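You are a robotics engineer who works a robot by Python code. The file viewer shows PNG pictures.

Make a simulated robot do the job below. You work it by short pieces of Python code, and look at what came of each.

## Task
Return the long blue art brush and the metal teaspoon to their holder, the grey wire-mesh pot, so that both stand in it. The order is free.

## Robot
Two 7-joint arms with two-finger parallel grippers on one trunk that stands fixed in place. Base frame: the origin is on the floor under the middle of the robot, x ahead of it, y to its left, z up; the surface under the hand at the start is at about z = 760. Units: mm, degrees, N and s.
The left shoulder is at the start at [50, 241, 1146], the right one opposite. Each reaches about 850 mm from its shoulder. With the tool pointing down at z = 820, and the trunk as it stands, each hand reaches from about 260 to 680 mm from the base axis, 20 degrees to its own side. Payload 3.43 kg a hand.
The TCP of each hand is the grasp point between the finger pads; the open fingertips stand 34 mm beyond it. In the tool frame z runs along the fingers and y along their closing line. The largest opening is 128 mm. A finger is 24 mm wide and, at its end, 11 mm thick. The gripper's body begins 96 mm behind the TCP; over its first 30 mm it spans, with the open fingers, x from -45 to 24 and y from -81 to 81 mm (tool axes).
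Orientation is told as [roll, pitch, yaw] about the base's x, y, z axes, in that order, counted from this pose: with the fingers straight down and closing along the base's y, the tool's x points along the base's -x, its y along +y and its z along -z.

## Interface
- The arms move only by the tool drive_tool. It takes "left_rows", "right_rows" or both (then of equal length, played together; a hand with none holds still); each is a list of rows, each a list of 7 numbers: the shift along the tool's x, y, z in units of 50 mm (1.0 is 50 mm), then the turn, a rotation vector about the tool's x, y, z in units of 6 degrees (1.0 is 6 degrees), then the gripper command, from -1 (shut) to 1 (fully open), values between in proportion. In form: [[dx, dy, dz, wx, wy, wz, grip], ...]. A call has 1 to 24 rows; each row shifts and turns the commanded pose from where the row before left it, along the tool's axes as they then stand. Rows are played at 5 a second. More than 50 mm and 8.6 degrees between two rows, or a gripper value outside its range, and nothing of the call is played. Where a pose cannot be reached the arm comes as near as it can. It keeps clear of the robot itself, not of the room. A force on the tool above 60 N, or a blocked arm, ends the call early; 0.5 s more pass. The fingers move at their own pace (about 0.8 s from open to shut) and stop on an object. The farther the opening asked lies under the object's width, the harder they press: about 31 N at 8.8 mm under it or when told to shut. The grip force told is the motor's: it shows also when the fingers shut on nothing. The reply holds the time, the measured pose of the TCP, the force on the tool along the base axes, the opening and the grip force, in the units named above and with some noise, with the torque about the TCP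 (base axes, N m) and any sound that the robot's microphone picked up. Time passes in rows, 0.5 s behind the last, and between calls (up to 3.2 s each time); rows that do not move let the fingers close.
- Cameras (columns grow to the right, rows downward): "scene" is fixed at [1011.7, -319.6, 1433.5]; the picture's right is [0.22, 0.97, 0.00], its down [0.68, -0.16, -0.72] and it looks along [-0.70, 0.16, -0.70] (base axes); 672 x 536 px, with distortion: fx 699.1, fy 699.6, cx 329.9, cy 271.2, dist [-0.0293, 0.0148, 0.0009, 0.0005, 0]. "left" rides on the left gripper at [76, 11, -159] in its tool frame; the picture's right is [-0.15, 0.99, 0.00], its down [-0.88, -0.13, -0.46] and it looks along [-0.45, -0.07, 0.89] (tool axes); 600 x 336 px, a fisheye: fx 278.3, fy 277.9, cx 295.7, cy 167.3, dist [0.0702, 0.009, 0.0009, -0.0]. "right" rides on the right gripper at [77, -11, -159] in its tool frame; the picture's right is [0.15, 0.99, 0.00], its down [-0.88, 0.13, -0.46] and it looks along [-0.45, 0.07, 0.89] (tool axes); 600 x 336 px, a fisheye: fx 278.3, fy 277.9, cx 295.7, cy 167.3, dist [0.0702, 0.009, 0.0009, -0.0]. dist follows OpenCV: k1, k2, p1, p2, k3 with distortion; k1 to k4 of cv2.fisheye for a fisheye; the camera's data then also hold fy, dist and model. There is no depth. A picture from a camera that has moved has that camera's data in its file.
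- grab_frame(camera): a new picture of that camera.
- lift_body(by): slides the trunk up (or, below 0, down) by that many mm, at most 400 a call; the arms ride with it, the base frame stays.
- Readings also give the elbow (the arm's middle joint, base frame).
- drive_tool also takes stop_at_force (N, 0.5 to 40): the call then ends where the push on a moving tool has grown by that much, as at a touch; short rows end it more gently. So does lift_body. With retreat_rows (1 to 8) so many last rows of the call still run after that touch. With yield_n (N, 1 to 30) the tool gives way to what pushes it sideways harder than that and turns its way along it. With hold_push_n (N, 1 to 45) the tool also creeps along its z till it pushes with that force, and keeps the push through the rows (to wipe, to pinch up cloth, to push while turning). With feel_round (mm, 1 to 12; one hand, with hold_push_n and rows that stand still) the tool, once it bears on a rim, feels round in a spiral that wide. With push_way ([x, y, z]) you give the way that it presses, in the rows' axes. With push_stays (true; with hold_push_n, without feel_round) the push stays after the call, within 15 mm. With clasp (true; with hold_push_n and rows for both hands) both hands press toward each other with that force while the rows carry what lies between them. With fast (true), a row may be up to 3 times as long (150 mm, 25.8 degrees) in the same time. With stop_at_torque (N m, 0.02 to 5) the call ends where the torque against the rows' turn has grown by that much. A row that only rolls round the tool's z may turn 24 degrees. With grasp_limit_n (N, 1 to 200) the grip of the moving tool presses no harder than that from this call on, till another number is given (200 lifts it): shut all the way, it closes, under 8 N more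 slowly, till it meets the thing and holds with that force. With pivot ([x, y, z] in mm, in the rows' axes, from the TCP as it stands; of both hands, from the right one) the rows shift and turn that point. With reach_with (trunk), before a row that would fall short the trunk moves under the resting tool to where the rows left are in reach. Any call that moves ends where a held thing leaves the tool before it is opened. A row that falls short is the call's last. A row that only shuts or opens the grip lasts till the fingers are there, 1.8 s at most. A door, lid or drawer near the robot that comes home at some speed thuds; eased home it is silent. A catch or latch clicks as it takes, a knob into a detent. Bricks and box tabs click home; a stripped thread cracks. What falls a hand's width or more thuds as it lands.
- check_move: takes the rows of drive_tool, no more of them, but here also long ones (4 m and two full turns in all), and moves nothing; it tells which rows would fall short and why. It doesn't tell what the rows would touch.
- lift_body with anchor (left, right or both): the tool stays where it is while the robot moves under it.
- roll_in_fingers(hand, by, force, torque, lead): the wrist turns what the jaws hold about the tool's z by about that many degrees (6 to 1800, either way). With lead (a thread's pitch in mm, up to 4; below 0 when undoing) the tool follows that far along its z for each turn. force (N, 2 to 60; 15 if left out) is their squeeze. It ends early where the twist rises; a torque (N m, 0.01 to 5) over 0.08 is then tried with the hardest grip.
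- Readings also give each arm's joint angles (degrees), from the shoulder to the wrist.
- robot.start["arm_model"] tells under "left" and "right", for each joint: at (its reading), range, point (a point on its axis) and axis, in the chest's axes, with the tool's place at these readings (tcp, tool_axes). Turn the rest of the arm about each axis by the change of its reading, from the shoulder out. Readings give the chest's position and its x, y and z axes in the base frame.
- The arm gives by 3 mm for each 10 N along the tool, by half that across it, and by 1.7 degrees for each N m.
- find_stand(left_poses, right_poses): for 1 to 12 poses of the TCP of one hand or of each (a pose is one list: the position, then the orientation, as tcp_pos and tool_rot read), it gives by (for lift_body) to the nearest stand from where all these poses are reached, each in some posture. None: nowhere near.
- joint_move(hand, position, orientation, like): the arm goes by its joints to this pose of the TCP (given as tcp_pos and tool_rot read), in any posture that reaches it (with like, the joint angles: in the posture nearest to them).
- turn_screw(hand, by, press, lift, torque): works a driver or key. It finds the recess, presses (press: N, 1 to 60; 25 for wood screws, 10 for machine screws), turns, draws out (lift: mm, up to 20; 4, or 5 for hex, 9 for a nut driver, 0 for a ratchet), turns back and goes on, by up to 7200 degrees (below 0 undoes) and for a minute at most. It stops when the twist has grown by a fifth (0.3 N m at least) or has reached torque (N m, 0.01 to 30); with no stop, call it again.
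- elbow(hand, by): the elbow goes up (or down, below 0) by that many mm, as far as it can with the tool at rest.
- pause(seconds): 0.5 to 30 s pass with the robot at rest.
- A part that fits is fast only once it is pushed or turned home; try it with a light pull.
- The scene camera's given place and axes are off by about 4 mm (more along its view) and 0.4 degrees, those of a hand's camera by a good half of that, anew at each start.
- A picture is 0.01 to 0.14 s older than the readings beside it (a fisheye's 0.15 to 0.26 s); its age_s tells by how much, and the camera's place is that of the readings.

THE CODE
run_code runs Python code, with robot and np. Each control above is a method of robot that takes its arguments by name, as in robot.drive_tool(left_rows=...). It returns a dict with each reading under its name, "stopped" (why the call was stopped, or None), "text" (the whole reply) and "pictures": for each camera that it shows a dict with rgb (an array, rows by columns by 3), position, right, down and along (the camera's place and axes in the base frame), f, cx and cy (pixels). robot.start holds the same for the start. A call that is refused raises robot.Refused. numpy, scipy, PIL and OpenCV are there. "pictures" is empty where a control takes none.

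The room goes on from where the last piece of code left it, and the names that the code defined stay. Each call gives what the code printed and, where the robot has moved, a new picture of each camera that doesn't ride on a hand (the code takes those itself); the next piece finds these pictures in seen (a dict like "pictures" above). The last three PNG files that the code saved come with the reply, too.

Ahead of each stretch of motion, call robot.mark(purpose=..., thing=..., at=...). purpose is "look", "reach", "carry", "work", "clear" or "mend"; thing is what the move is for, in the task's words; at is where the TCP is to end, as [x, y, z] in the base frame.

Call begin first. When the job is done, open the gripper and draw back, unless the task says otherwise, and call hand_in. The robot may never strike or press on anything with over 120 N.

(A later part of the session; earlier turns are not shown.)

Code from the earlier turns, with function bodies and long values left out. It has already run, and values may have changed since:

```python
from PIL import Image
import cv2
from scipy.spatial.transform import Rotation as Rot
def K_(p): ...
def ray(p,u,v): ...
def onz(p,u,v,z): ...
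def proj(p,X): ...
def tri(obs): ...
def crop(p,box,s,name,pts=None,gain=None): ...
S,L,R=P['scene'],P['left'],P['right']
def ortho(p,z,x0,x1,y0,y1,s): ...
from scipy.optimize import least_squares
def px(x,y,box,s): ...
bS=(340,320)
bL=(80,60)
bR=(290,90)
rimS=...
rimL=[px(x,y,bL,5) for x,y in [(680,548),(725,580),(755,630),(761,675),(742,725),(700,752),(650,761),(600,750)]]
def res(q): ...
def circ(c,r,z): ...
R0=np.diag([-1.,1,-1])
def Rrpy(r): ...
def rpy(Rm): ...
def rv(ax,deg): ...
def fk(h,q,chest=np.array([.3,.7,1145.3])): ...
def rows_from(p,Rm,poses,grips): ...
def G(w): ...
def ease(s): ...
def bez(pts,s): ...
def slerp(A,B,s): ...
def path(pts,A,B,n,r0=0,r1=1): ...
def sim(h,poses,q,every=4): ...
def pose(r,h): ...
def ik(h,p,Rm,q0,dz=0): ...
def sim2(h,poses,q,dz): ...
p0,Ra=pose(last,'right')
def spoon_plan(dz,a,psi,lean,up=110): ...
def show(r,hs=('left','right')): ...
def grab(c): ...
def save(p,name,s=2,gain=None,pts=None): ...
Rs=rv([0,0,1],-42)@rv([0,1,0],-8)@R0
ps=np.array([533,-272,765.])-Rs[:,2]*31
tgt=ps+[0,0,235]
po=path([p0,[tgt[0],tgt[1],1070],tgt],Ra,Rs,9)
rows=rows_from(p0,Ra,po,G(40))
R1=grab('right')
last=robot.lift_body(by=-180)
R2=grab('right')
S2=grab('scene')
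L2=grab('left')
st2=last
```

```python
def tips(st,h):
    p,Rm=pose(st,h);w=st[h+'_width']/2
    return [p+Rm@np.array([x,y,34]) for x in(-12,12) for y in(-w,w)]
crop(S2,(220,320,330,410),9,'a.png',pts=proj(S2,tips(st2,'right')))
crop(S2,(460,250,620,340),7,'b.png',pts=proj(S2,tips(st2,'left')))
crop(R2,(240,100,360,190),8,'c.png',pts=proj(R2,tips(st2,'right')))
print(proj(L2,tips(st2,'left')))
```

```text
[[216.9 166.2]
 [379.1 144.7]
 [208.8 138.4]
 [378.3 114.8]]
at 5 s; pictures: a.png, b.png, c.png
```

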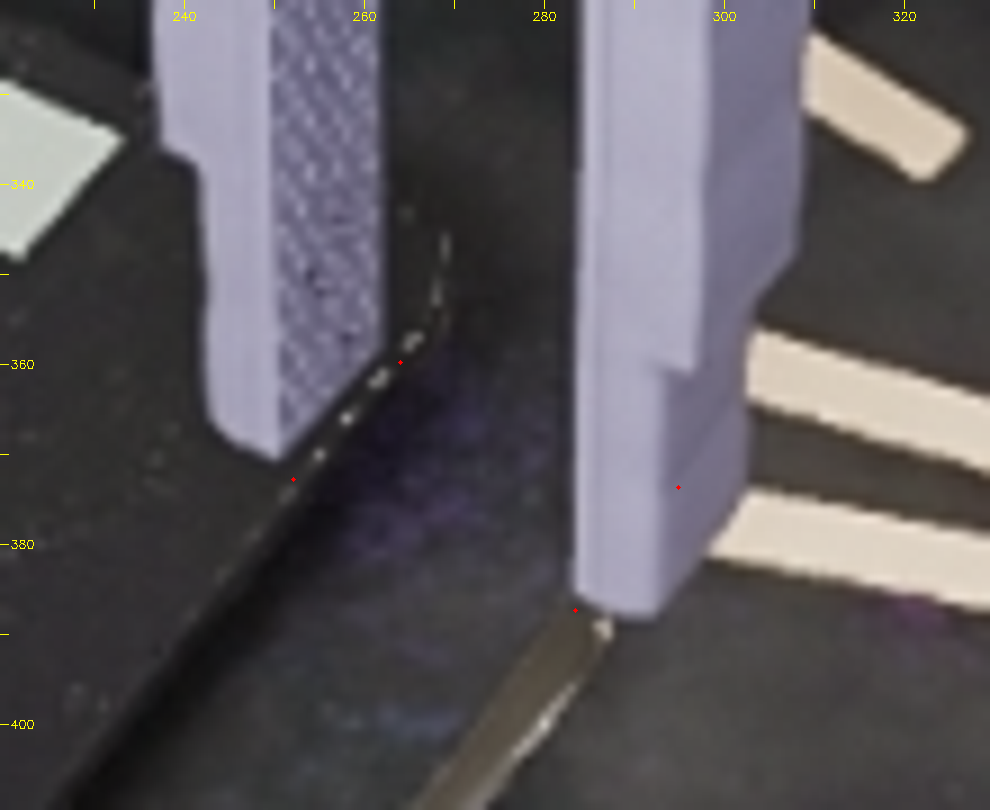

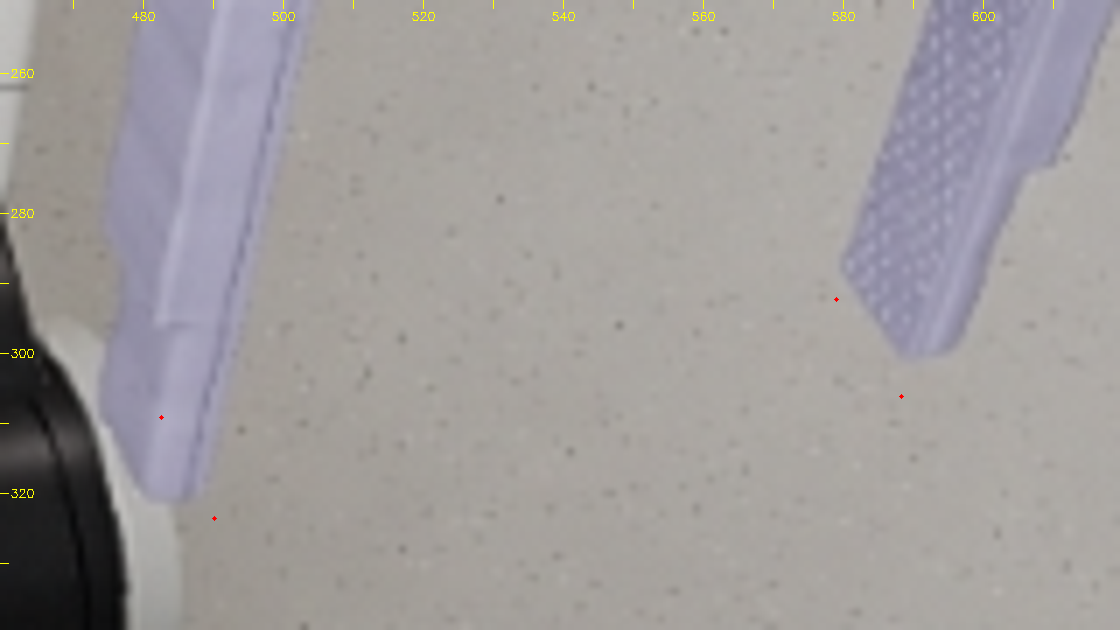

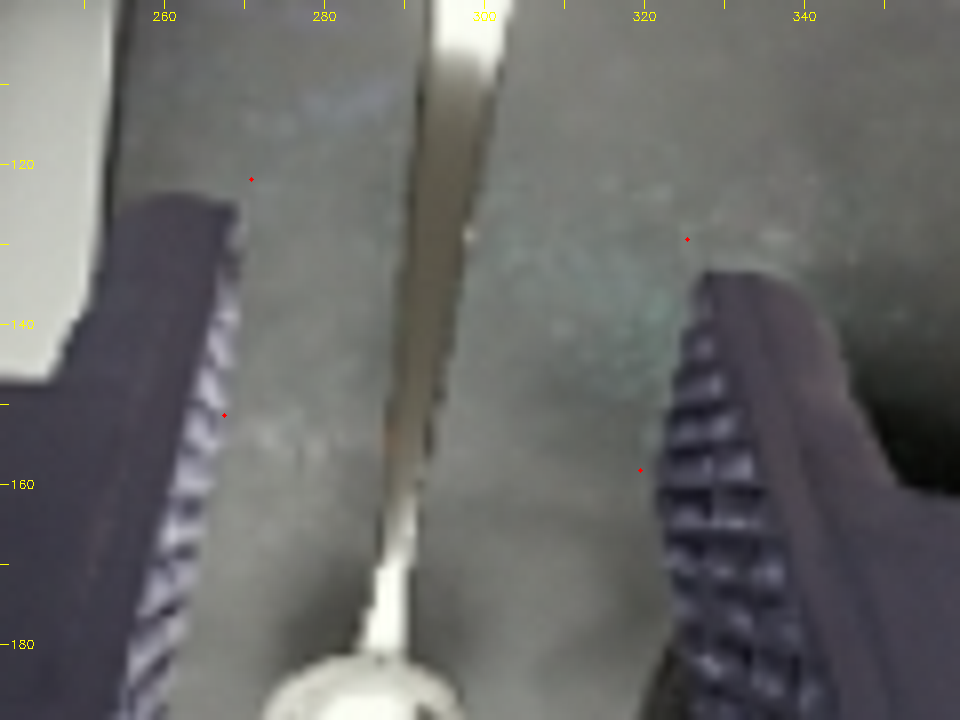

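```python
views={'S':(S,0),'L':(L,1),'L2':(L2,1),'R':(R,2),'R1':(R1,2),'R2':(R2,2)}
b1=(270,0);b2=(390,0);b3=(20,100);b4=(220,50);bS2=(180,340)
obs={
'butt':{'S':px(71,98,bS,6),'L':px(387,112,bL,5),'L2':px(329,75,b3,5),'R':px(833,130,bR,6)},
'btip':{'S':px(1159,423,bS,6),'L':px(1011,409,bL,5),'L2':px(1277,528,b3,5),'R':px(1135,570,bR,6),'R1':px(1075,36,b1,5),'R2':px(946,131,b2,5)},
'fer0':{'S':px(852,330,bS,6),'L':px(846,329,bL,5),'L2':px(1015,410,b3,5),'R':px(1069,474,bR,6),'R2':px(746,54,b2,5)},
'fer1':{'S':px(1005,375,bS,6),'L':px(930,371,bL,5),'L2':px(1150,475,b3,5),'R':px(1100,517,bR,6),'R1':px(994,15,b1,5),'R2':px(853,94,b2,5)},
'send':{'S':px(639,286,bS2,6),'L':px(207,336,bL,5),'L2':px(156,373,b3,5),'R':px(503,257,bR,6),'R1':px(154,260,b1,5),'R2':px(477,256,b4,6)},
'stip':{'S':px(214,832,bS2,6),'L':px(121,627,bL,5),'L2':px(131,723,b3,5),'R':px(155,517,bR,6),'R1':px(96,675,b1,5),'R2':px(380,976,b4,6)},
'sneck':{'S':px(374,620,bS2,6),'L':px(137,540,bL,5),'L2':px(118,632,b3,5),'R':px(281,440,bR,6),'R1':px(111,556,b1,5),'R2':px(405,790,b4,6)},
'k1':{'S':px(623,212,bS2,6),'L':px(195,276,bL,5),'L2':px(131,295,b3,5),'R':px(526,194,bR,6),'R1':px(121,191,b1,5),'R2':px(416,121,b4,6)},
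'k2':{'S':px(661,102,bS2,6),'L':px(201,199,bL,5),'L2':px(121,194,b3,5),'R':px(588,123,bR,6),'R1':px(110,94,b1,5),'R2':(284.3,37)},
'k3':{'S':px(233,438,bS,6),'L':px(490,363,bL,5),'L2':px(513,438,b3,5),'R':px(773,397,bR,6),'R1':px(517,163,b1,5),'R2':px(152,305,b2,5)},
'k4':{'S':px(243,377,bS,6),'L':px(494,325,bL,5),'L2':px(512,387,b3,5),'R':px(801,361,bR,6),'R1':px(516,114,b1,5),'R2':px(151,222,b2,5)},
}
def corr(p,c):
    B=np.stack([p['right'],p['down'],p['along']],1);q=dict(p)
    B2=B@Rot.from_rotvec(np.radians(c[3:6])).as_matrix()
    q['position']=p['position']+B@c[:3];q['right'],q['down'],q['along']=B2.T
    return q
tipobs=[('S','right',-1,-1,(250,370.8)),('S','right',1,-1,(262,357.5)),('S','right',-1,1,(283.3,386.3)),
('S','left',-1,-1,(487.7,321)),('S','left',-1,1,(588.5,300.8)),('S','left',1,1,(579.5,287.7)),
('R2','right',1,-1,(269.3,125)),('R2','right',1,1,(327,133.3)),('R2','right',-1,1,(321.3,160.5)),
('L2','left',1,-1,(207.7,140.3)),('L2','left',-1,-1,(215.3,167)),('L2','left',1,1,(379.3,116.5)),('L2','left',-1,1,(380.3,145.5))]
names=list(obs);vn=list(views)
X0=np.array([tri([(views[v][0],*uv) for v,uv in obs[n].items()])[0] for n in names])
def unpack(x):
    C=x[:18].reshape(3,6);E=x[18:54].reshape(6,6);tp=x[54:57];X=x[57:].reshape(-1,3)
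    V={v:corr(views[v][0],C[views[v][1]]+E[i]) for i,v in enumerate(vn)}
    return C,E,tp,X,V
def f(x):
    C,E,tp,X,V=unpack(x);r=[]
    for n,Xi in zip(names,X):
        for v,uv in obs[n].items(): r+=list((proj(V[v],Xi)[0]-uv)/.5)
    for v,h,sx,sy,uv in tipobs:
        p,Rm=pose(st2,h);r+=list((proj(V[v],p+Rm@np.array([sx*(12+tp[0]),sy*(st2[h+'_width']/2+tp[1]),34+tp[2]]))[0]-uv)/.8)
    r+=list(C[0]/[3,3,5,.3,.3,.3])+list((C[1:]/[1.6,1.6,2.5,.18,.18,.18]).ravel())+list((E/[.4,.4,.4,.07,.07,.07]).ravel())+list(tp/[.5,2,3])
    return np.array(r)
o=least_squares(f,np.r_[np.zeros(57),X0.ravel()],loss='soft_l1')
C,E,tp,X,V=unpack(o.x);XP=dict(zip(names,X))
print(np.sqrt((o.fun**2).mean()));print(np.round(C,2).tolist(),tp)
for n in names: print(n,XP[n])
rimR1=[px(x,y,b1,5) for x,y in [(787,350),(805,272),(860,208),(940,181),(1020,205),(1075,300),(1055,400),(990,472),(915,491),(830,455)]]
rimR2=[px(x,y,b2,5) for x,y in [(657,770),(685,660),(760,550),(860,470),(955,441),(1030,478),(1020,715),(940,825),(850,888),(770,908),(690,880)]]
def res(q):
    r=[]
    for v,pts in[('S',rimS),('L',rimL),('R1',rimR1),('R2',rimR2)]:
        for u,w in pts:
            X=onz(V[v],u,w,q[2]); r.append(np.hypot(X[0]-q[0],X[1]-q[1])-q[3])
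    return r
o=least_squares(res,[613,-90,853,41]);pot=o.x;print(pot,o.fun)
CI={'scene':0,'left':1,'right':2}
def grabc(c): return corr(grab(c),C[CI[c]])
# spoon's side profile from the side views
u=XP['stip']-XP['send'];u[2]=0;u/=np.linalg.norm(u);n=np.cross([0,0,1],u);print('spoon yaw',np.degrees(np.arctan2(u[1],u[0])))
for v,pts in [('L2',[px(x,y,b3,5) for x,y in[(157,380),(159,405),(157,440),(150,490),(138,540),(126,590),(119,625)]]),('S',[px(x,y,bS2,6) for x,y in[(632,296),(600,345),(560,395),(510,455),(460,517),(420,566),(385,608)]])]:
    for uv in pts:
        o_,d=ray(V[v],*uv);Xq=o_+d*((XP['send']-o_)@n)/(d@n);print(v,round((Xq-XP['send'])@u,1),round(Xq[2],1))
```

```text
0.751456964709294
[[1.73, 0.57, 1.52, -0.05, 0.01, 0.43], [0.17, -0.34, -1.68, -0.14, 0.09, 0.03], [0.02, -1.14, 0.6, 0.1, 0.02, -0.24]] [-0.3  1.1 -1.9]
butt [ 458.5 -163.5  762.2]
btip [591.7  19.4 766.9]
fer0 [556.6 -28.7 767. ]
fer1 [574.5  -4.5 767.3]
send [ 518.1 -260.   763.5]
stip [ 622.4 -350.7  771.3]
sneck [ 587.  -319.7  774.3]
k1 [ 497.  -257.3  760.7]
k2 [ 471.6 -244.4  760.8]
k3 [ 549.1 -154.4  761.8]
k4 [ 535.9 -148.4  761.8]
[614.7 -92.3 856.9  39.5] [ 0.1  0.4  0.1  0.2 -0.3 -0.9 -0.2  1.3  1.8  1.1 -0.2 -0.5  0.8  0.5
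 -0.7 -1.5 -1.7 -2.7 -2.4 -2.5  0.5  1.1  0.7 -0.3 -0.6  0.8  1.5  2.1
  0.8 -0.3 -0.3  0.6 -0.  -0.7 -0.4 -0.4  0.9  1.7  0.9 -0.2 -0.9]
spoon yaw -41.004980219569326
L2 1.4 762.7
L2 11.3 760.9
L2 24.3 760.5
L2 42.2 762.1
L2 58.9 766.4
L2 75.9 771.1
L2 88.6 774.1
S -0.8 759.9
S 11.6 759.0
S 26.5 761.1
S 44.4 764.4
S 61.8 767.0
S 75.3 769.1
S 86.8 771.2
at 5 s; pictures: none, as the robot has not moved
```

```python
def avg(c,n=6):
    ps_=[grab(c) for _ in range(n)];p=dict(ps_[0]);p['rgb']=np.mean([q['rgb'] for q in ps_],0).astype(np.uint8)
    for k in('position','right','down','along'): p[k]=np.mean([q[k] for q in ps_],0)
    return corr(p,C[CI[c]])
def plane(p,O,a,b,ar,br,s,gain=.7):
    A,B=np.meshgrid(np.arange(ar[0],ar[1],1/s),np.arange(br[1],br[0],-1/s))
    Xs=O+A.reshape(-1,1)*a+B.reshape(-1,1)*b
    uv=proj(p,Xs).reshape(A.shape+(2,)).astype(np.float32)
    im=cv2.remap(p['rgb'],uv[...,0],uv[...,1],cv2.INTER_CUBIC);im=(255*(im/255.)**gain).astype(np.uint8)
    for x in range(int(np.ceil(ar[0]/10))*10,int(ar[1]),10):
        for y in range(int(np.ceil((br[0]+.5)/5))*5,int(br[1]),5):
            cv2.circle(im,(int((x-ar[0])*s),int((br[1]-y)*s)),1,(255,0,0) if y==0 else (255,255,0),-1)
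        cv2.putText(im,str(x),(int((x-ar[0])*s)-8,10),0,.35,(255,255,0),1)
    return im
O=np.r_[XP['send'][:2],760];ez=np.array([0,0,1.])
La=dict(V['L2']);La['rgb']=avg('left')['rgb'];Ra_=dict(V['R2']);Ra_['rgb']=avg('right')['rgb']
ims=[plane(v,O,u,ez,(-10,150),(-15,30),7) for v in(La,V['S'],V['R'])]+[plane(Ra_,O+[0,0,4],u,n,(-10,150),(-17,17),7,1)]
Image.fromarray(np.vstack(ims)).save('a.png')
```

```text
at 5 s; pictures: a.png
```

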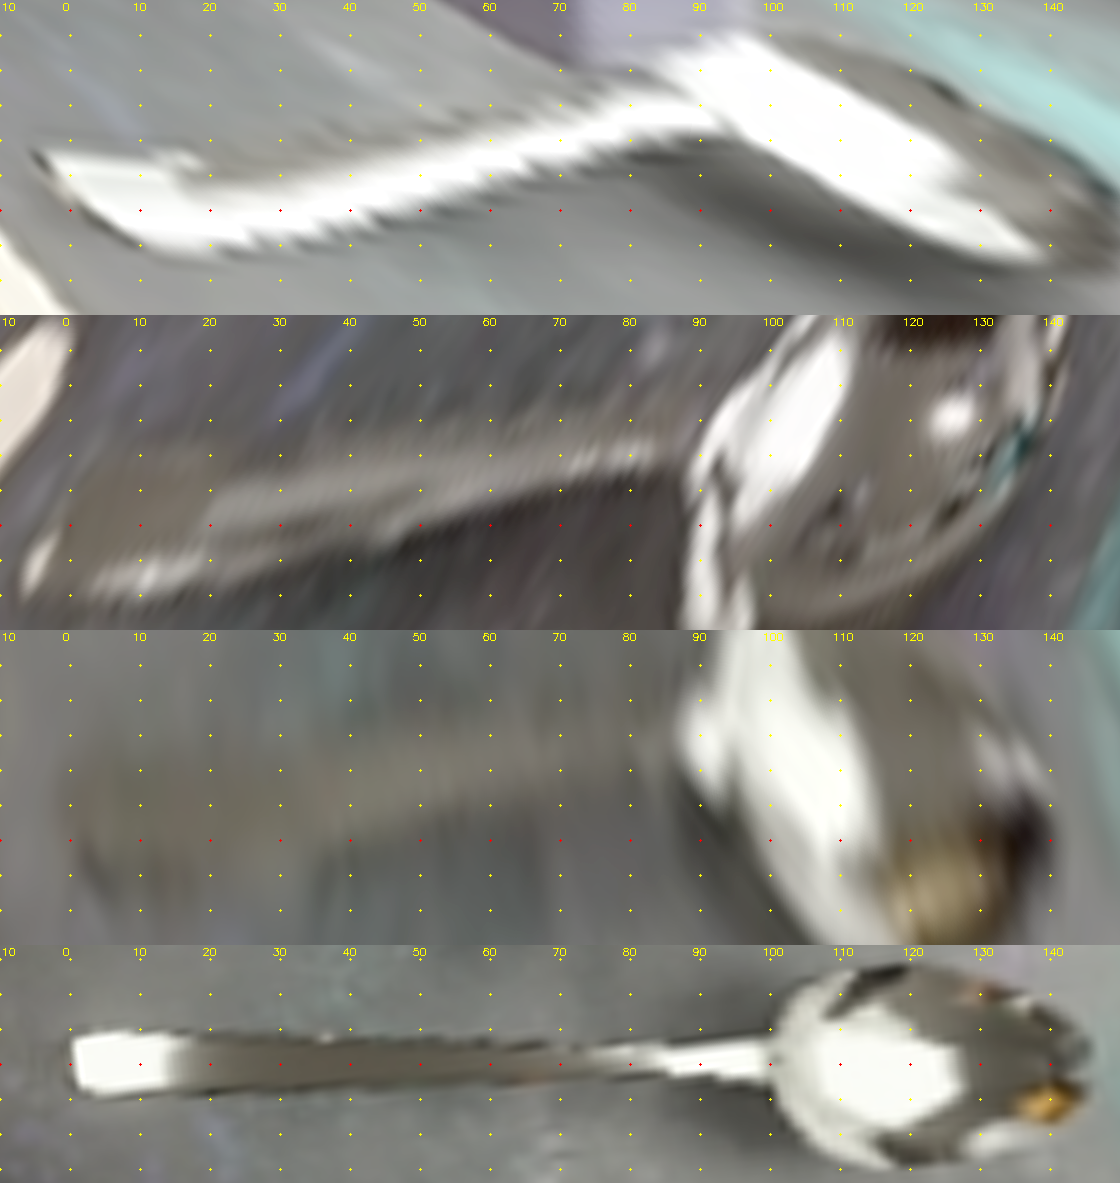

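```python
p0,Ra=pose(last,'right')
def sp_grasp(a,s):
    Rs=rv([0,0,1],-41)@rv([0,1,0],-a)@R0
    return O+u*s+[0,0,.3+12*np.sin(np.radians(a))]-Rs[:,2]*33,Rs
def sp_rel(a,s,phi,psi,xi,zt=764):
    ps,Rs=sp_grasp(a,s);tipT=Rs.T@(XP['stip']-ps)
    Re=rv([0,0,1],psi-180)@rv([0,1,0],90-phi-a)@R0
    d=np.array([np.cos(np.radians(psi)),np.sin(np.radians(psi)),0])
    return np.r_[pot[:2],zt]+d*xi-Re@tipT,Re
def finger_pts(w):
    P_=[]
    for z in np.arange(-90,34.1,2):
        th=11 if z>-8 else 16.5
        for x in np.linspace(-12,12,9):
            for y in(w/2,w/2+th/2,w/2+th): P_+=[(x,y,z),(x,-y,z)]
    return np.array(P_)
def pot_clear(X):
    r=np.hypot(X[:,0]-pot[0],X[:,1]-pot[1]);return (np.hypot(r-39.7,np.maximum(0,X[:,2]-856.5))-1.3).min()
for a in(5,8):
  for phi in(12,16,20):
    best=max((pot_clear(sp_rel(a,44,phi,50,xi)[0]+finger_pts(17)@sp_rel(a,44,phi,50,xi)[1].T),xi) for xi in range(-25,10))
    for psi in(45,52,60):
        ps,Rs=sp_grasp(a,44);pe,Re=sp_rel(a,44,phi,psi,best[1])
        po=path([p0,ps],Ra,Rs,2)+path([ps,ps+[0,0,200],pe+[0,0,110]],Rs,Re,16)+[(pe+[0,0,70],Re),(pe+[0,0,35],Re),(pe,Re),(pe-Re[:,2]*40+[0,0,15],Re),(pe-Re[:,2]*90+[0,0,30],Re)]
        print(a,phi,psi,np.round(best,1),robot.check_move(right_rows=rows_from(p0,Ra,po,0))['text'][:140])
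```

```text
5 12 45 [ 1.6 -1. ] every row is in reach
5 12 52 [ 1.6 -1. ] right hand would fall short: row 21 (row 21: joint 1, 5 at its end (1 is at the shoulder); short by 37.0 mm and 1.0 degrees; another posture
5 12 60 [ 1.6 -1. ] right hand would fall short: row 19, 20, 21, 22, 23 (row 19: joint 1, 5 at its end (1 is at the shoulder); short by 12.0 mm and 1.0 degrees;
5 16 45 [ 2.8 -9. ] every row is in reach
5 16 52 [ 2.8 -9. ] every row is in reach
5 16 60 [ 2.8 -9. ] right hand would fall short: row 20, 21 (row 20: joint 1, 5 at its end (1 is at the shoulder); short by 11.0 mm and 0.0 degrees; another pos
5 20 45 [  3.2 -17. ] every row is in reach
5 20 52 [  3.2 -17. ] every row is in reach
5 20 60 [  3.2 -17. ] right hand would fall short: row 21 (row 21: joint 1, 5 at its end (1 is at the shoulder); short by 11.0 mm and 0.0 degrees; another posture
8 12 45 [ 3.7 -3. ] every row is in reach
8 12 52 [ 3.7 -3. ] right hand would fall short: row 21 (row 21: joint 1, 5 at its end (1 is at the shoulder); short by 11.0 mm and 0.0 degrees; another posture
8 12 60 [ 3.7 -3. ] right hand would fall short: row 20, 21, 22 (row 20: joint 1, 5 at its end (1 is at the shoulder); short by 19.0 mm and 0.0 degrees; another
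8 16 45 [  4.6 -11. ] every row is in reach
8 16 52 [  4.6 -11. ] every row is in reach
8 16 60 [  4.6 -11. ] right hand would fall short: row 21 (row 21: joint 1, 5 at its end (1 is at the shoulder); short by 13.0 mm and 1.0 degrees; another posture
8 20 45 [  4.6 -19. ] every row is in reach
8 20 52 [  4.6 -19. ] every row is in reach
8 20 60 [  4.6 -19. ] every row is in reach
at 5 s; pictures: scene
```

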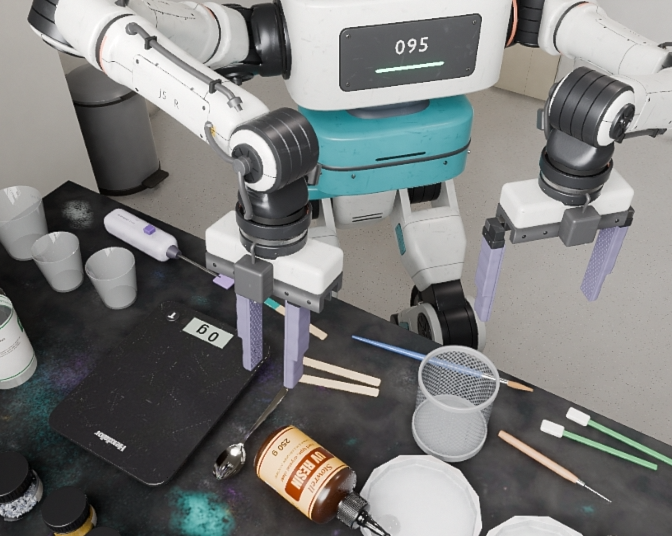

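```python
ps,Rs=sp_grasp(7,44);print(ps)
robot.mark(purpose='reach',thing='metal teaspoon',at=[float(x) for x in ps])
pre=ps+[0,0,6]
last=robot.drive_tool(right_rows=rows_from(p0,Ra,path([p0,pre+[0,0,25],pre],Ra,Rs,5),G(26)));show(last,['right'])
p0,Ra=pose(last,'right')
po=[(np.r_[ps[:2],p0[2]-1.0*i],Rs) for i in range(1,11)]
last=robot.drive_tool(right_rows=rows_from(p0,Ra,po,G(26)),stop_at_force=2.0);show(last,['right']);print(last['text'])
R3=grabc('right');crop(R3,(220,70,380,260),6,'a.png',gain=.8)
```

```text
[ 548.2 -286.2  794.5]
t 6.4 stopped None chest [-0.2, 0.0, 965.5]
right [547.4, -286.9, 801.2] [0.0, -7.6, -41.4] F [-0.5, 0.9, -0.9] w 26.5 0.0 q [-55.1, 143.9, 47.5, 84.1, 112.8, -73.3, 76.9]
t 8.6 stopped stopped in row 9 (right hand): the force on the tool changed by as much as was asked; the commanded pose now lies on the row's line, as far along as the tool got chest [-0.2, 0.0, 965.5]
right [549.2, -285.0, 795.8] [0.0, -6.7, -40.6] F [0.4, 1.1, 0.8] w 26.5 0.1 q [-56.3, 144.0, 47.7, 83.1, 113.4, -73.0, 75.4]
clock: 8.6
left_tcp_pos: [505.2, 53.1, 846.9]
left_tool_rot: [-0.1, 0.1, -0.1]
left_force: [-1.1, -0.3, -0.1]
left_ft_torque: [-0.04, 0.02, -0.02]
left_width: 127.8
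left_finger_force: 0.1
left_joint angles: [93.0, 13.6, -72.1, 75.6, -91.8, 108.7, -117.8]
left_elbow: [356.4, 294.4, 985.9]
right_tcp_pos: [549.2, -285.0, 795.8]
right_tool_rot: [0.0, -6.7, -40.6]
right_force: [0.4, 1.1, 0.8]
right_ft_torque: [-0.03, 0.03, -0.03]
right_width: 26.5
right_finger_force: 0.1
right_joint angles: [-56.3, 144.0, 47.7, 83.1, 113.4, -73.0, 75.4]
right_elbow: [274.5, -411.0, 1098.2]
right joints allow a turn about the tool's z of: [90.0, -250.0]
trunk travel left (down, up): [-137.0, 264.0]
chest position: [-0.2, 0.0, 965.5]
chest axes: [[1.0, 0.0, 0.0], [0.0, 1.0, 0.0], [0.0, 0.0, 1.0]]
stopped in row 9 (right hand): the force on the tool changed by as much as was asked; the commanded pose now lies on the row's line, as far along as the tool got
at 9 s; pictures: scene, a.png
```

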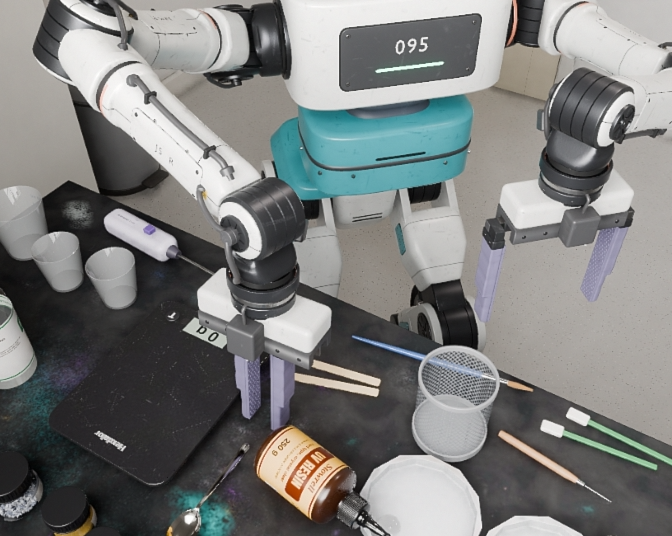

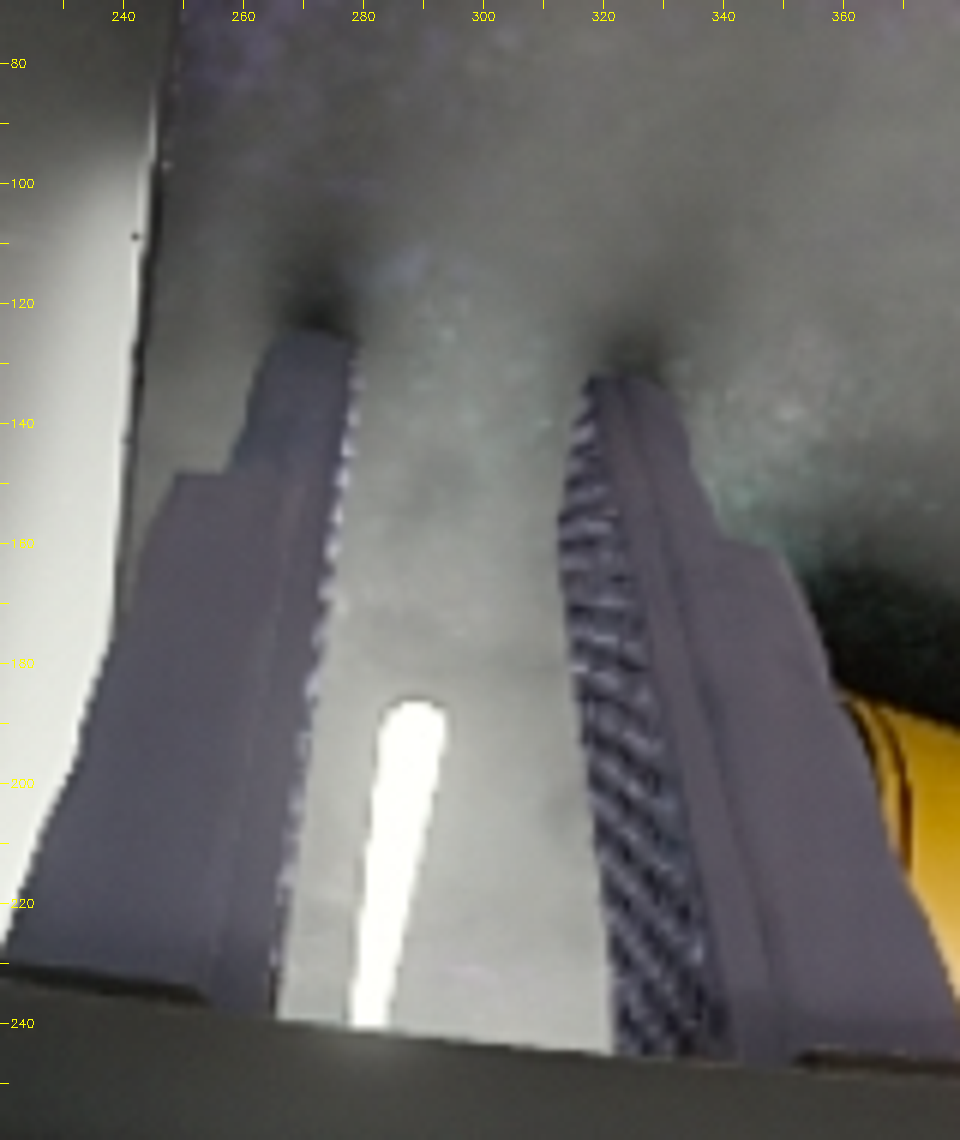

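```python
st3=last
S3=grabc('scene');L3=grabc('left');R3=grabc('right')
save(S3,'a.png',gain=.8);save(L3,'b.png',gain=.8);save(R3,'c.png',gain=.8)
```

```text
at 9 s; pictures: a.png, b.png, c.png
```

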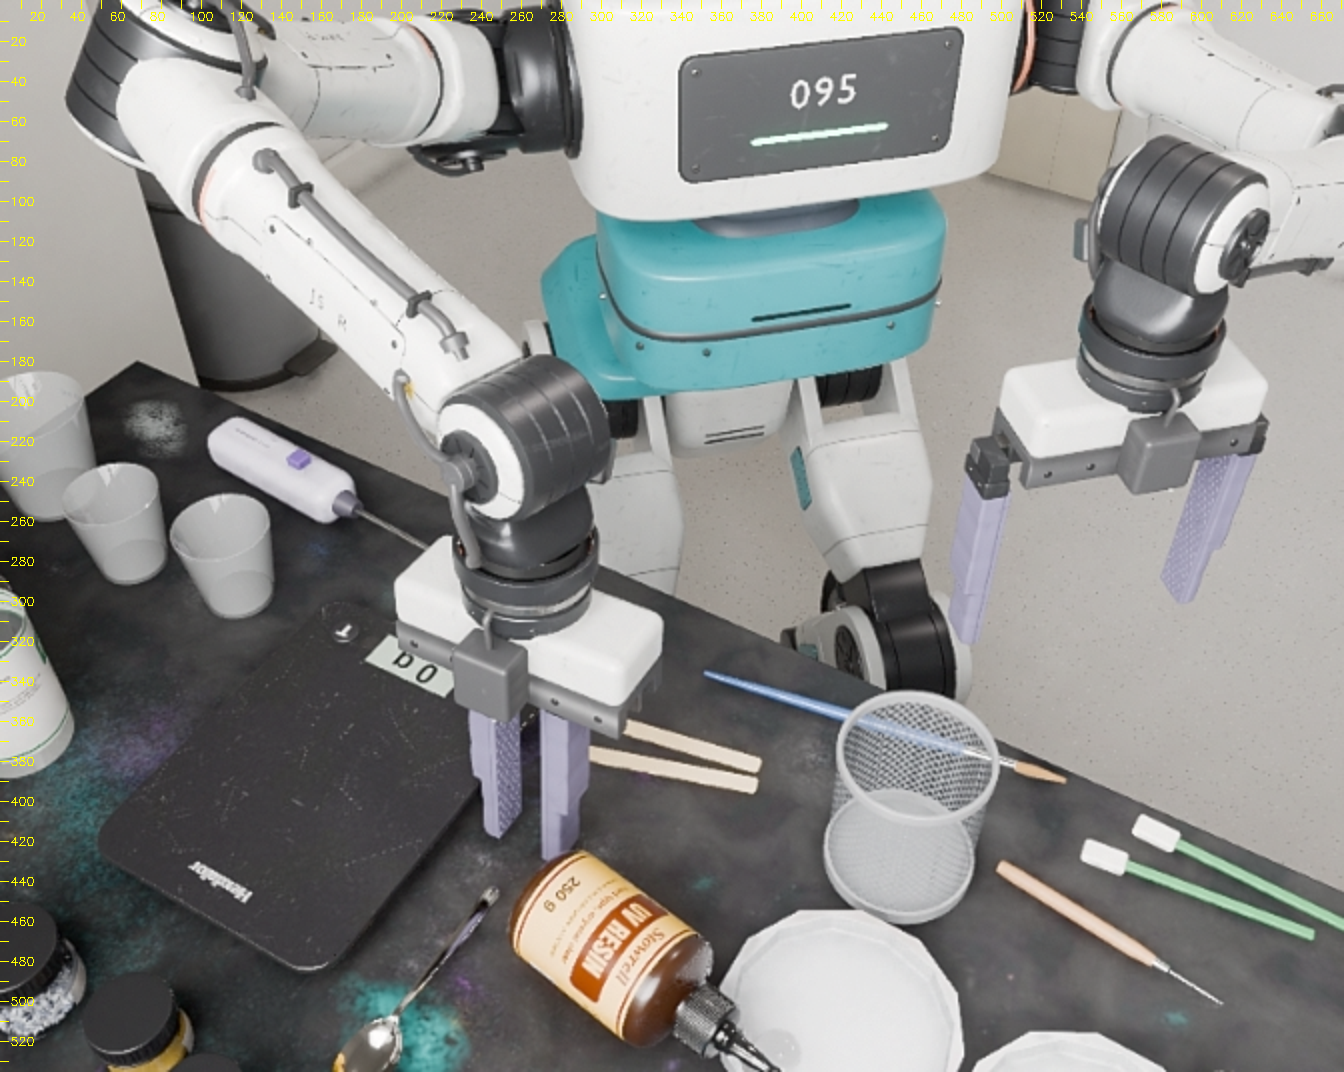

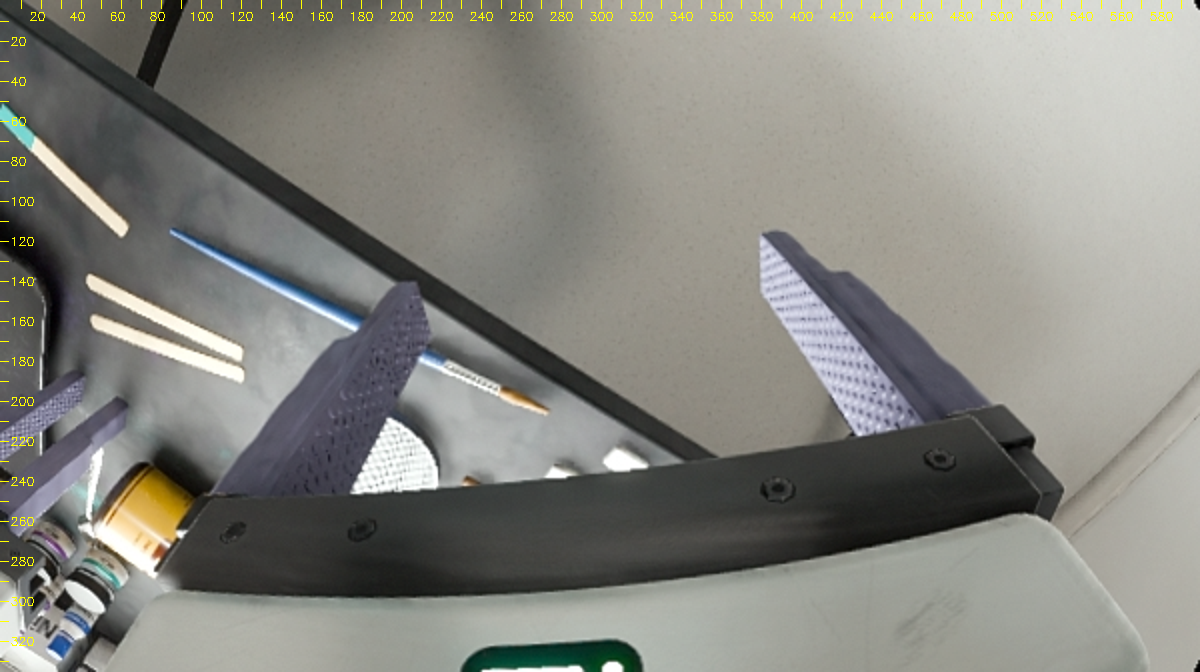

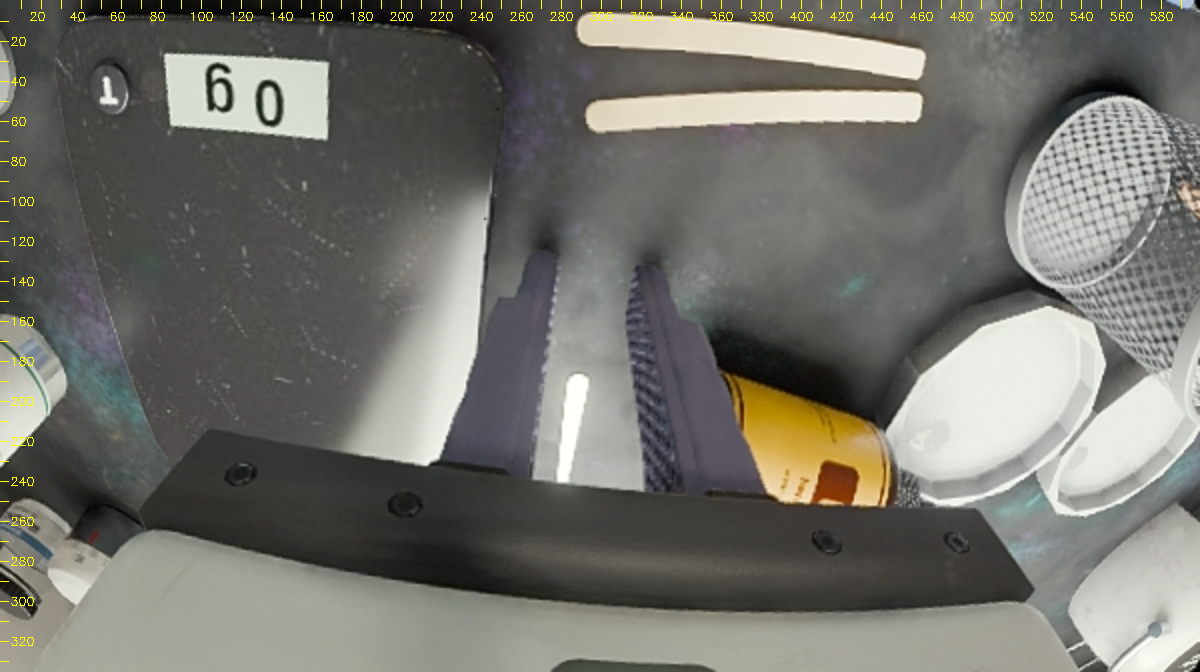

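```python
e3,r_=tri([(S3,246,443),(R3,288.5,186)]);print(e3,r_,onz(S3,246,443,763.5),onz(R3,288.5,186,763.5))
nk3=onz(S3,196.5,509,774);print(nk3,np.linalg.norm((nk3-e3)[:2]))
ims=[plane(v,O+[0,0,3],u,n,(20,240),(-30,70),5) for v in(S3,R3)]
Image.fromarray(np.vstack(ims)).save('a.png')
ims=[plane(v,O+[0,0,30],u,n,(20,240),(0,100),4) for v in(V['R1'],S3,V['L2'])]
Image.fromarray(np.vstack(ims)).save('b.png')
crop(S3,(150,410,300,536),7,'c.png',gain=.7)
```

```text
[ 582.7 -313.7  764.1] [1.1, 1.1] [ 581.8 -314.8  763.5] [ 583.3 -312.9  763.5]
[ 652.7 -374.5  774. ] 92.66499745258965
at 9 s; pictures: a.png, b.png, c.png
```

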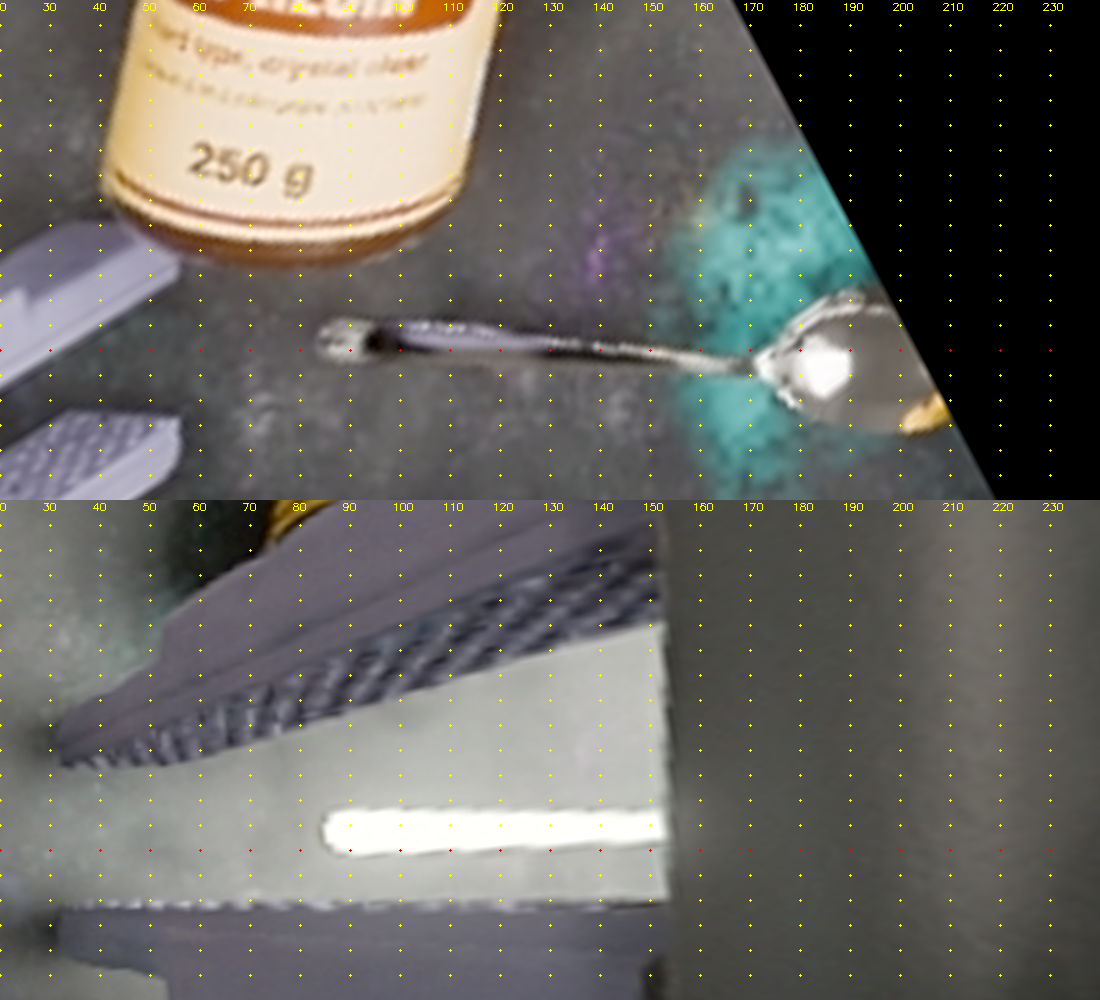

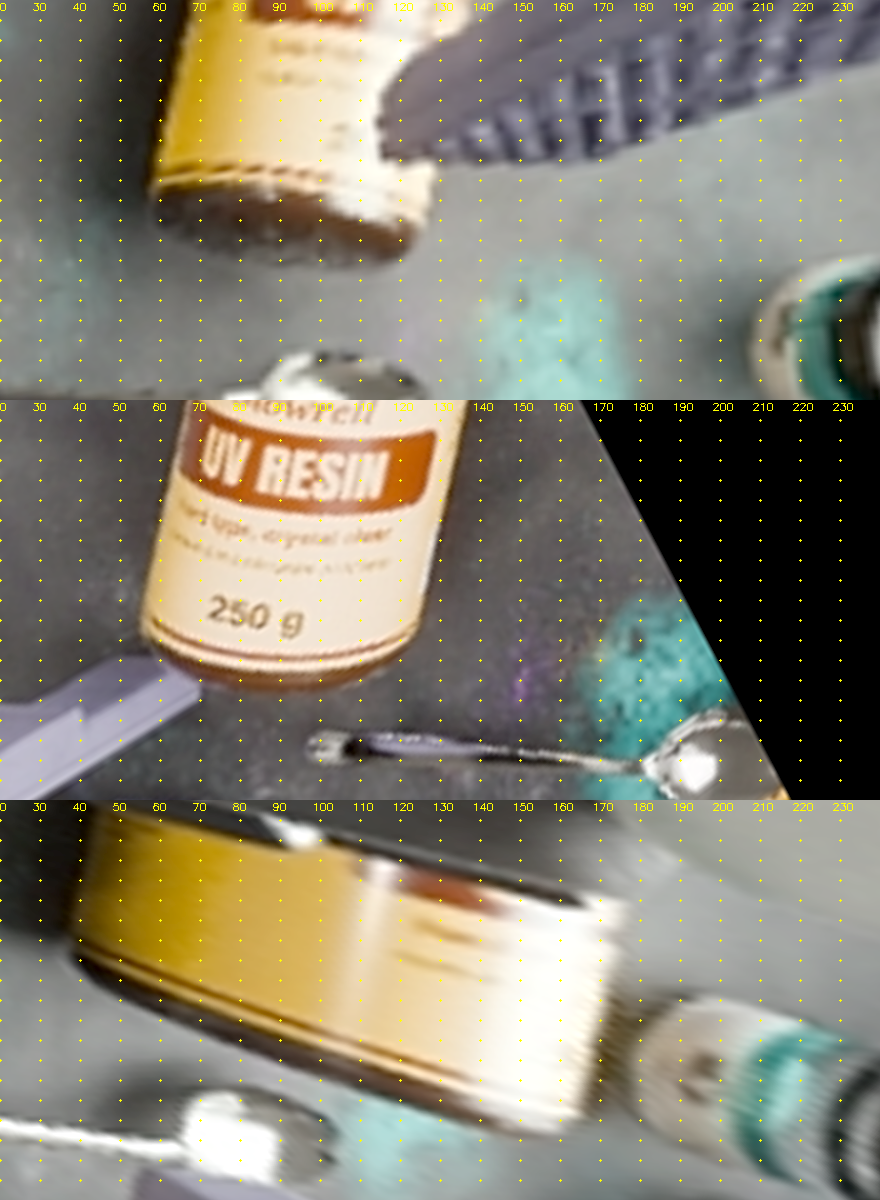

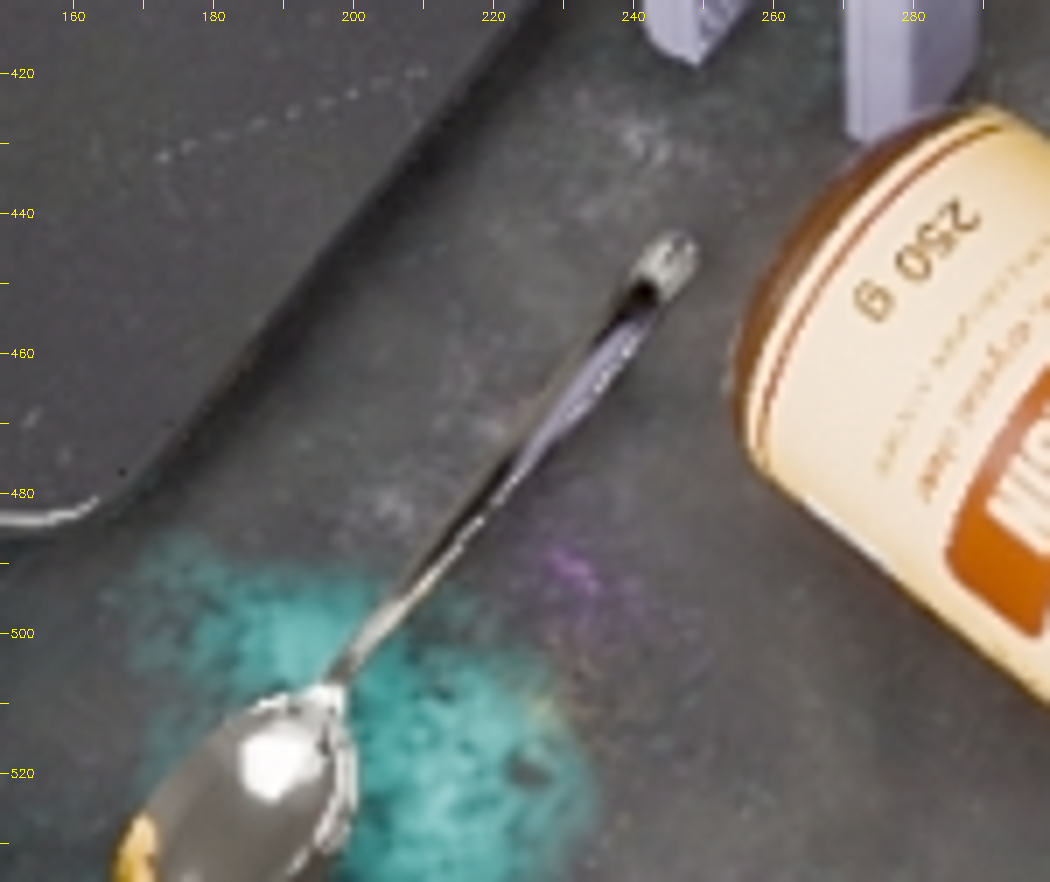

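```python
p0,Ra=pose(last,'right')
ps,Rs=sp_grasp(7,44);ps=ps+u*84.5+n*1.8;ps[2]=795.8;print(ps)
pre=ps+[0,0,4]
po=path([p0,p0+[0,0,18]-n*2,pre+[0,0,14]-n*2,pre],Ra,Rs,8)
rows=rows_from(p0,Ra,po,G(20))
t_=robot.check_move(right_rows=rows)['text'];print(t_)
assert 'every row' in t_
robot.mark(purpose='mend',thing='metal teaspoon',at=[float(x) for x in ps])
last=robot.drive_tool(right_rows=rows);show(last,['right'])
R4=grabc('right');crop(R4,(220,70,380,260),6,'a.png',gain=.8)
Image.fromarray(plane(R4,O+[0,0,3],u,n,(60,240),(-30,50),6,1)).save('b.png')
```

```text
[ 613.2 -340.3  795.8]
every row is in reach
t 10.7 stopped None chest [0.7, 0.1, 966.7]
right [611.3, -340.7, 798.8] [-0.2, -7.0, -41.1] F [-0.7, -0.3, 0.3] w 20.7 0.0 q [-66.6, 146.9, 55.2, 59.2, 111.4, -79.3, 60.3]
at 11 s; pictures: scene, a.png, b.png
```

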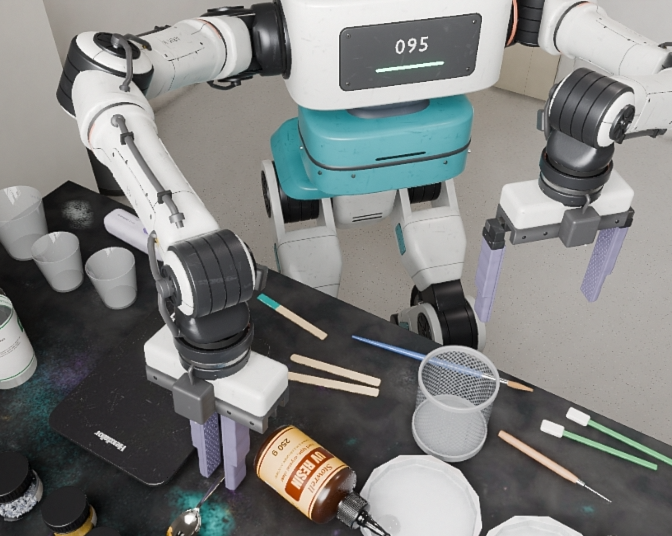

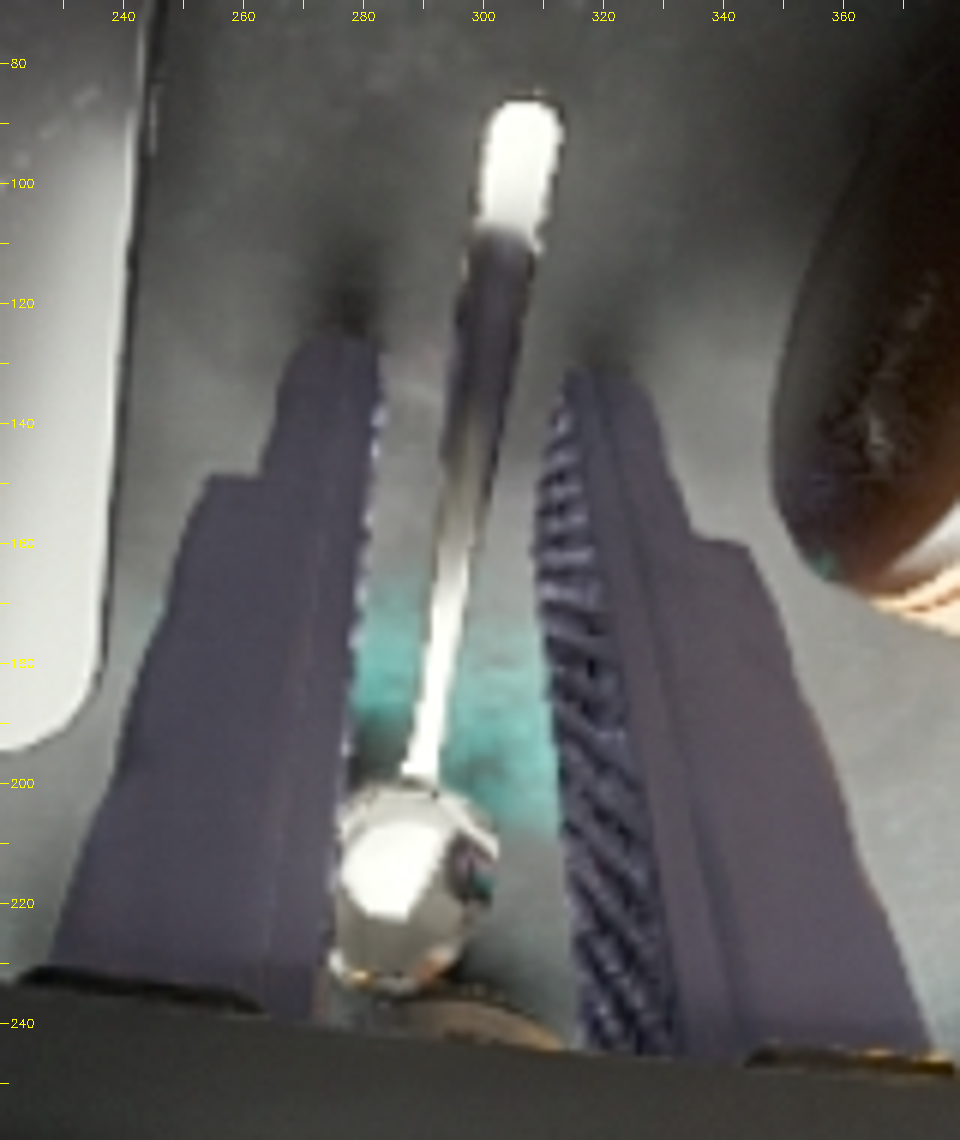

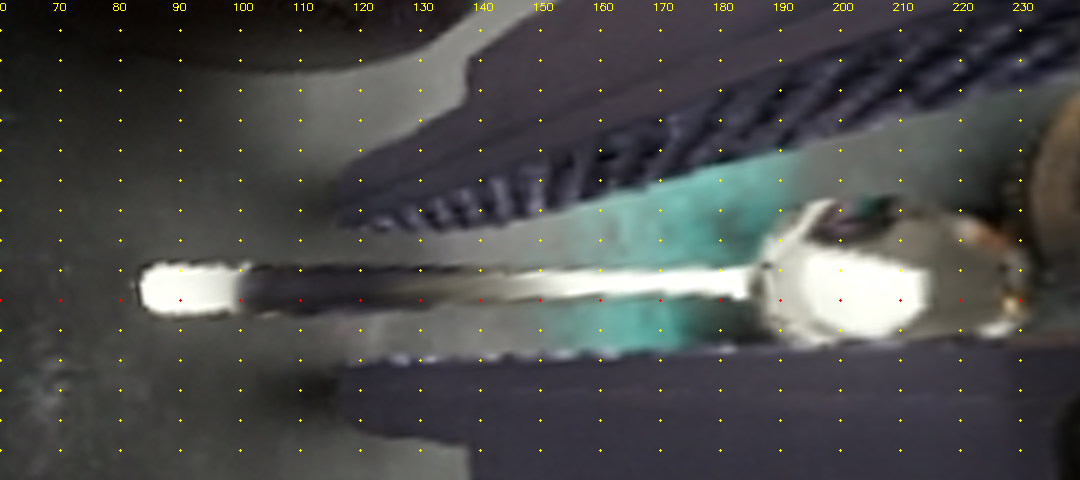

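```python
p0,Ra=pose(last,'right')
po=[(p0+n*1.2*min(1,i/2)-ez*.8*i,Ra) for i in range(1,9)]
rows=rows_from(p0,Ra,po,G(20))
t_=robot.check_move(right_rows=rows)['text'];print(t_)
robot.mark(purpose='reach',thing='metal teaspoon',at=[float(x) for x in ps])
last=robot.drive_tool(right_rows=rows,stop_at_force=2.0);show(last,['right'])
if last['stopped'] and last['right_tcp_pos'][2]<796.8:
    last=robot.drive_tool(right_rows=[[0,0,0,0,0,0,-1]],grasp_limit_n=16);show(last,['right'])
R5=grabc('right');crop(R5,(220,70,380,260),6,'a.png',gain=.8);st5=last
```

```text
every row is in reach
t 12.7 stopped stopped in row 7 (right hand): the force on the tool changed by as much as was asked; the commanded pose now lies on the row's line, as far along as the tool got chest [0.7, 0.1, 966.6]
right [612.0, -339.4, 795.5] [-0.2, -7.0, -41.1] F [0.3, -0.7, 0.2] w 20.7 0.1 q [-67.0, 146.9, 55.1, 59.3, 111.4, -78.9, 60.5]
t 14.1 stopped None chest [0.7, 0.1, 966.7]
right [612.0, -339.4, 795.5] [-0.3, -7.0, -41.1] F [-0.2, 0.5, 0.2] w 7.0 24.5 q [-66.9, 146.9, 55.1, 59.3, 111.4, -78.9, 60.5]
at 14 s; pictures: scene, a.png
```

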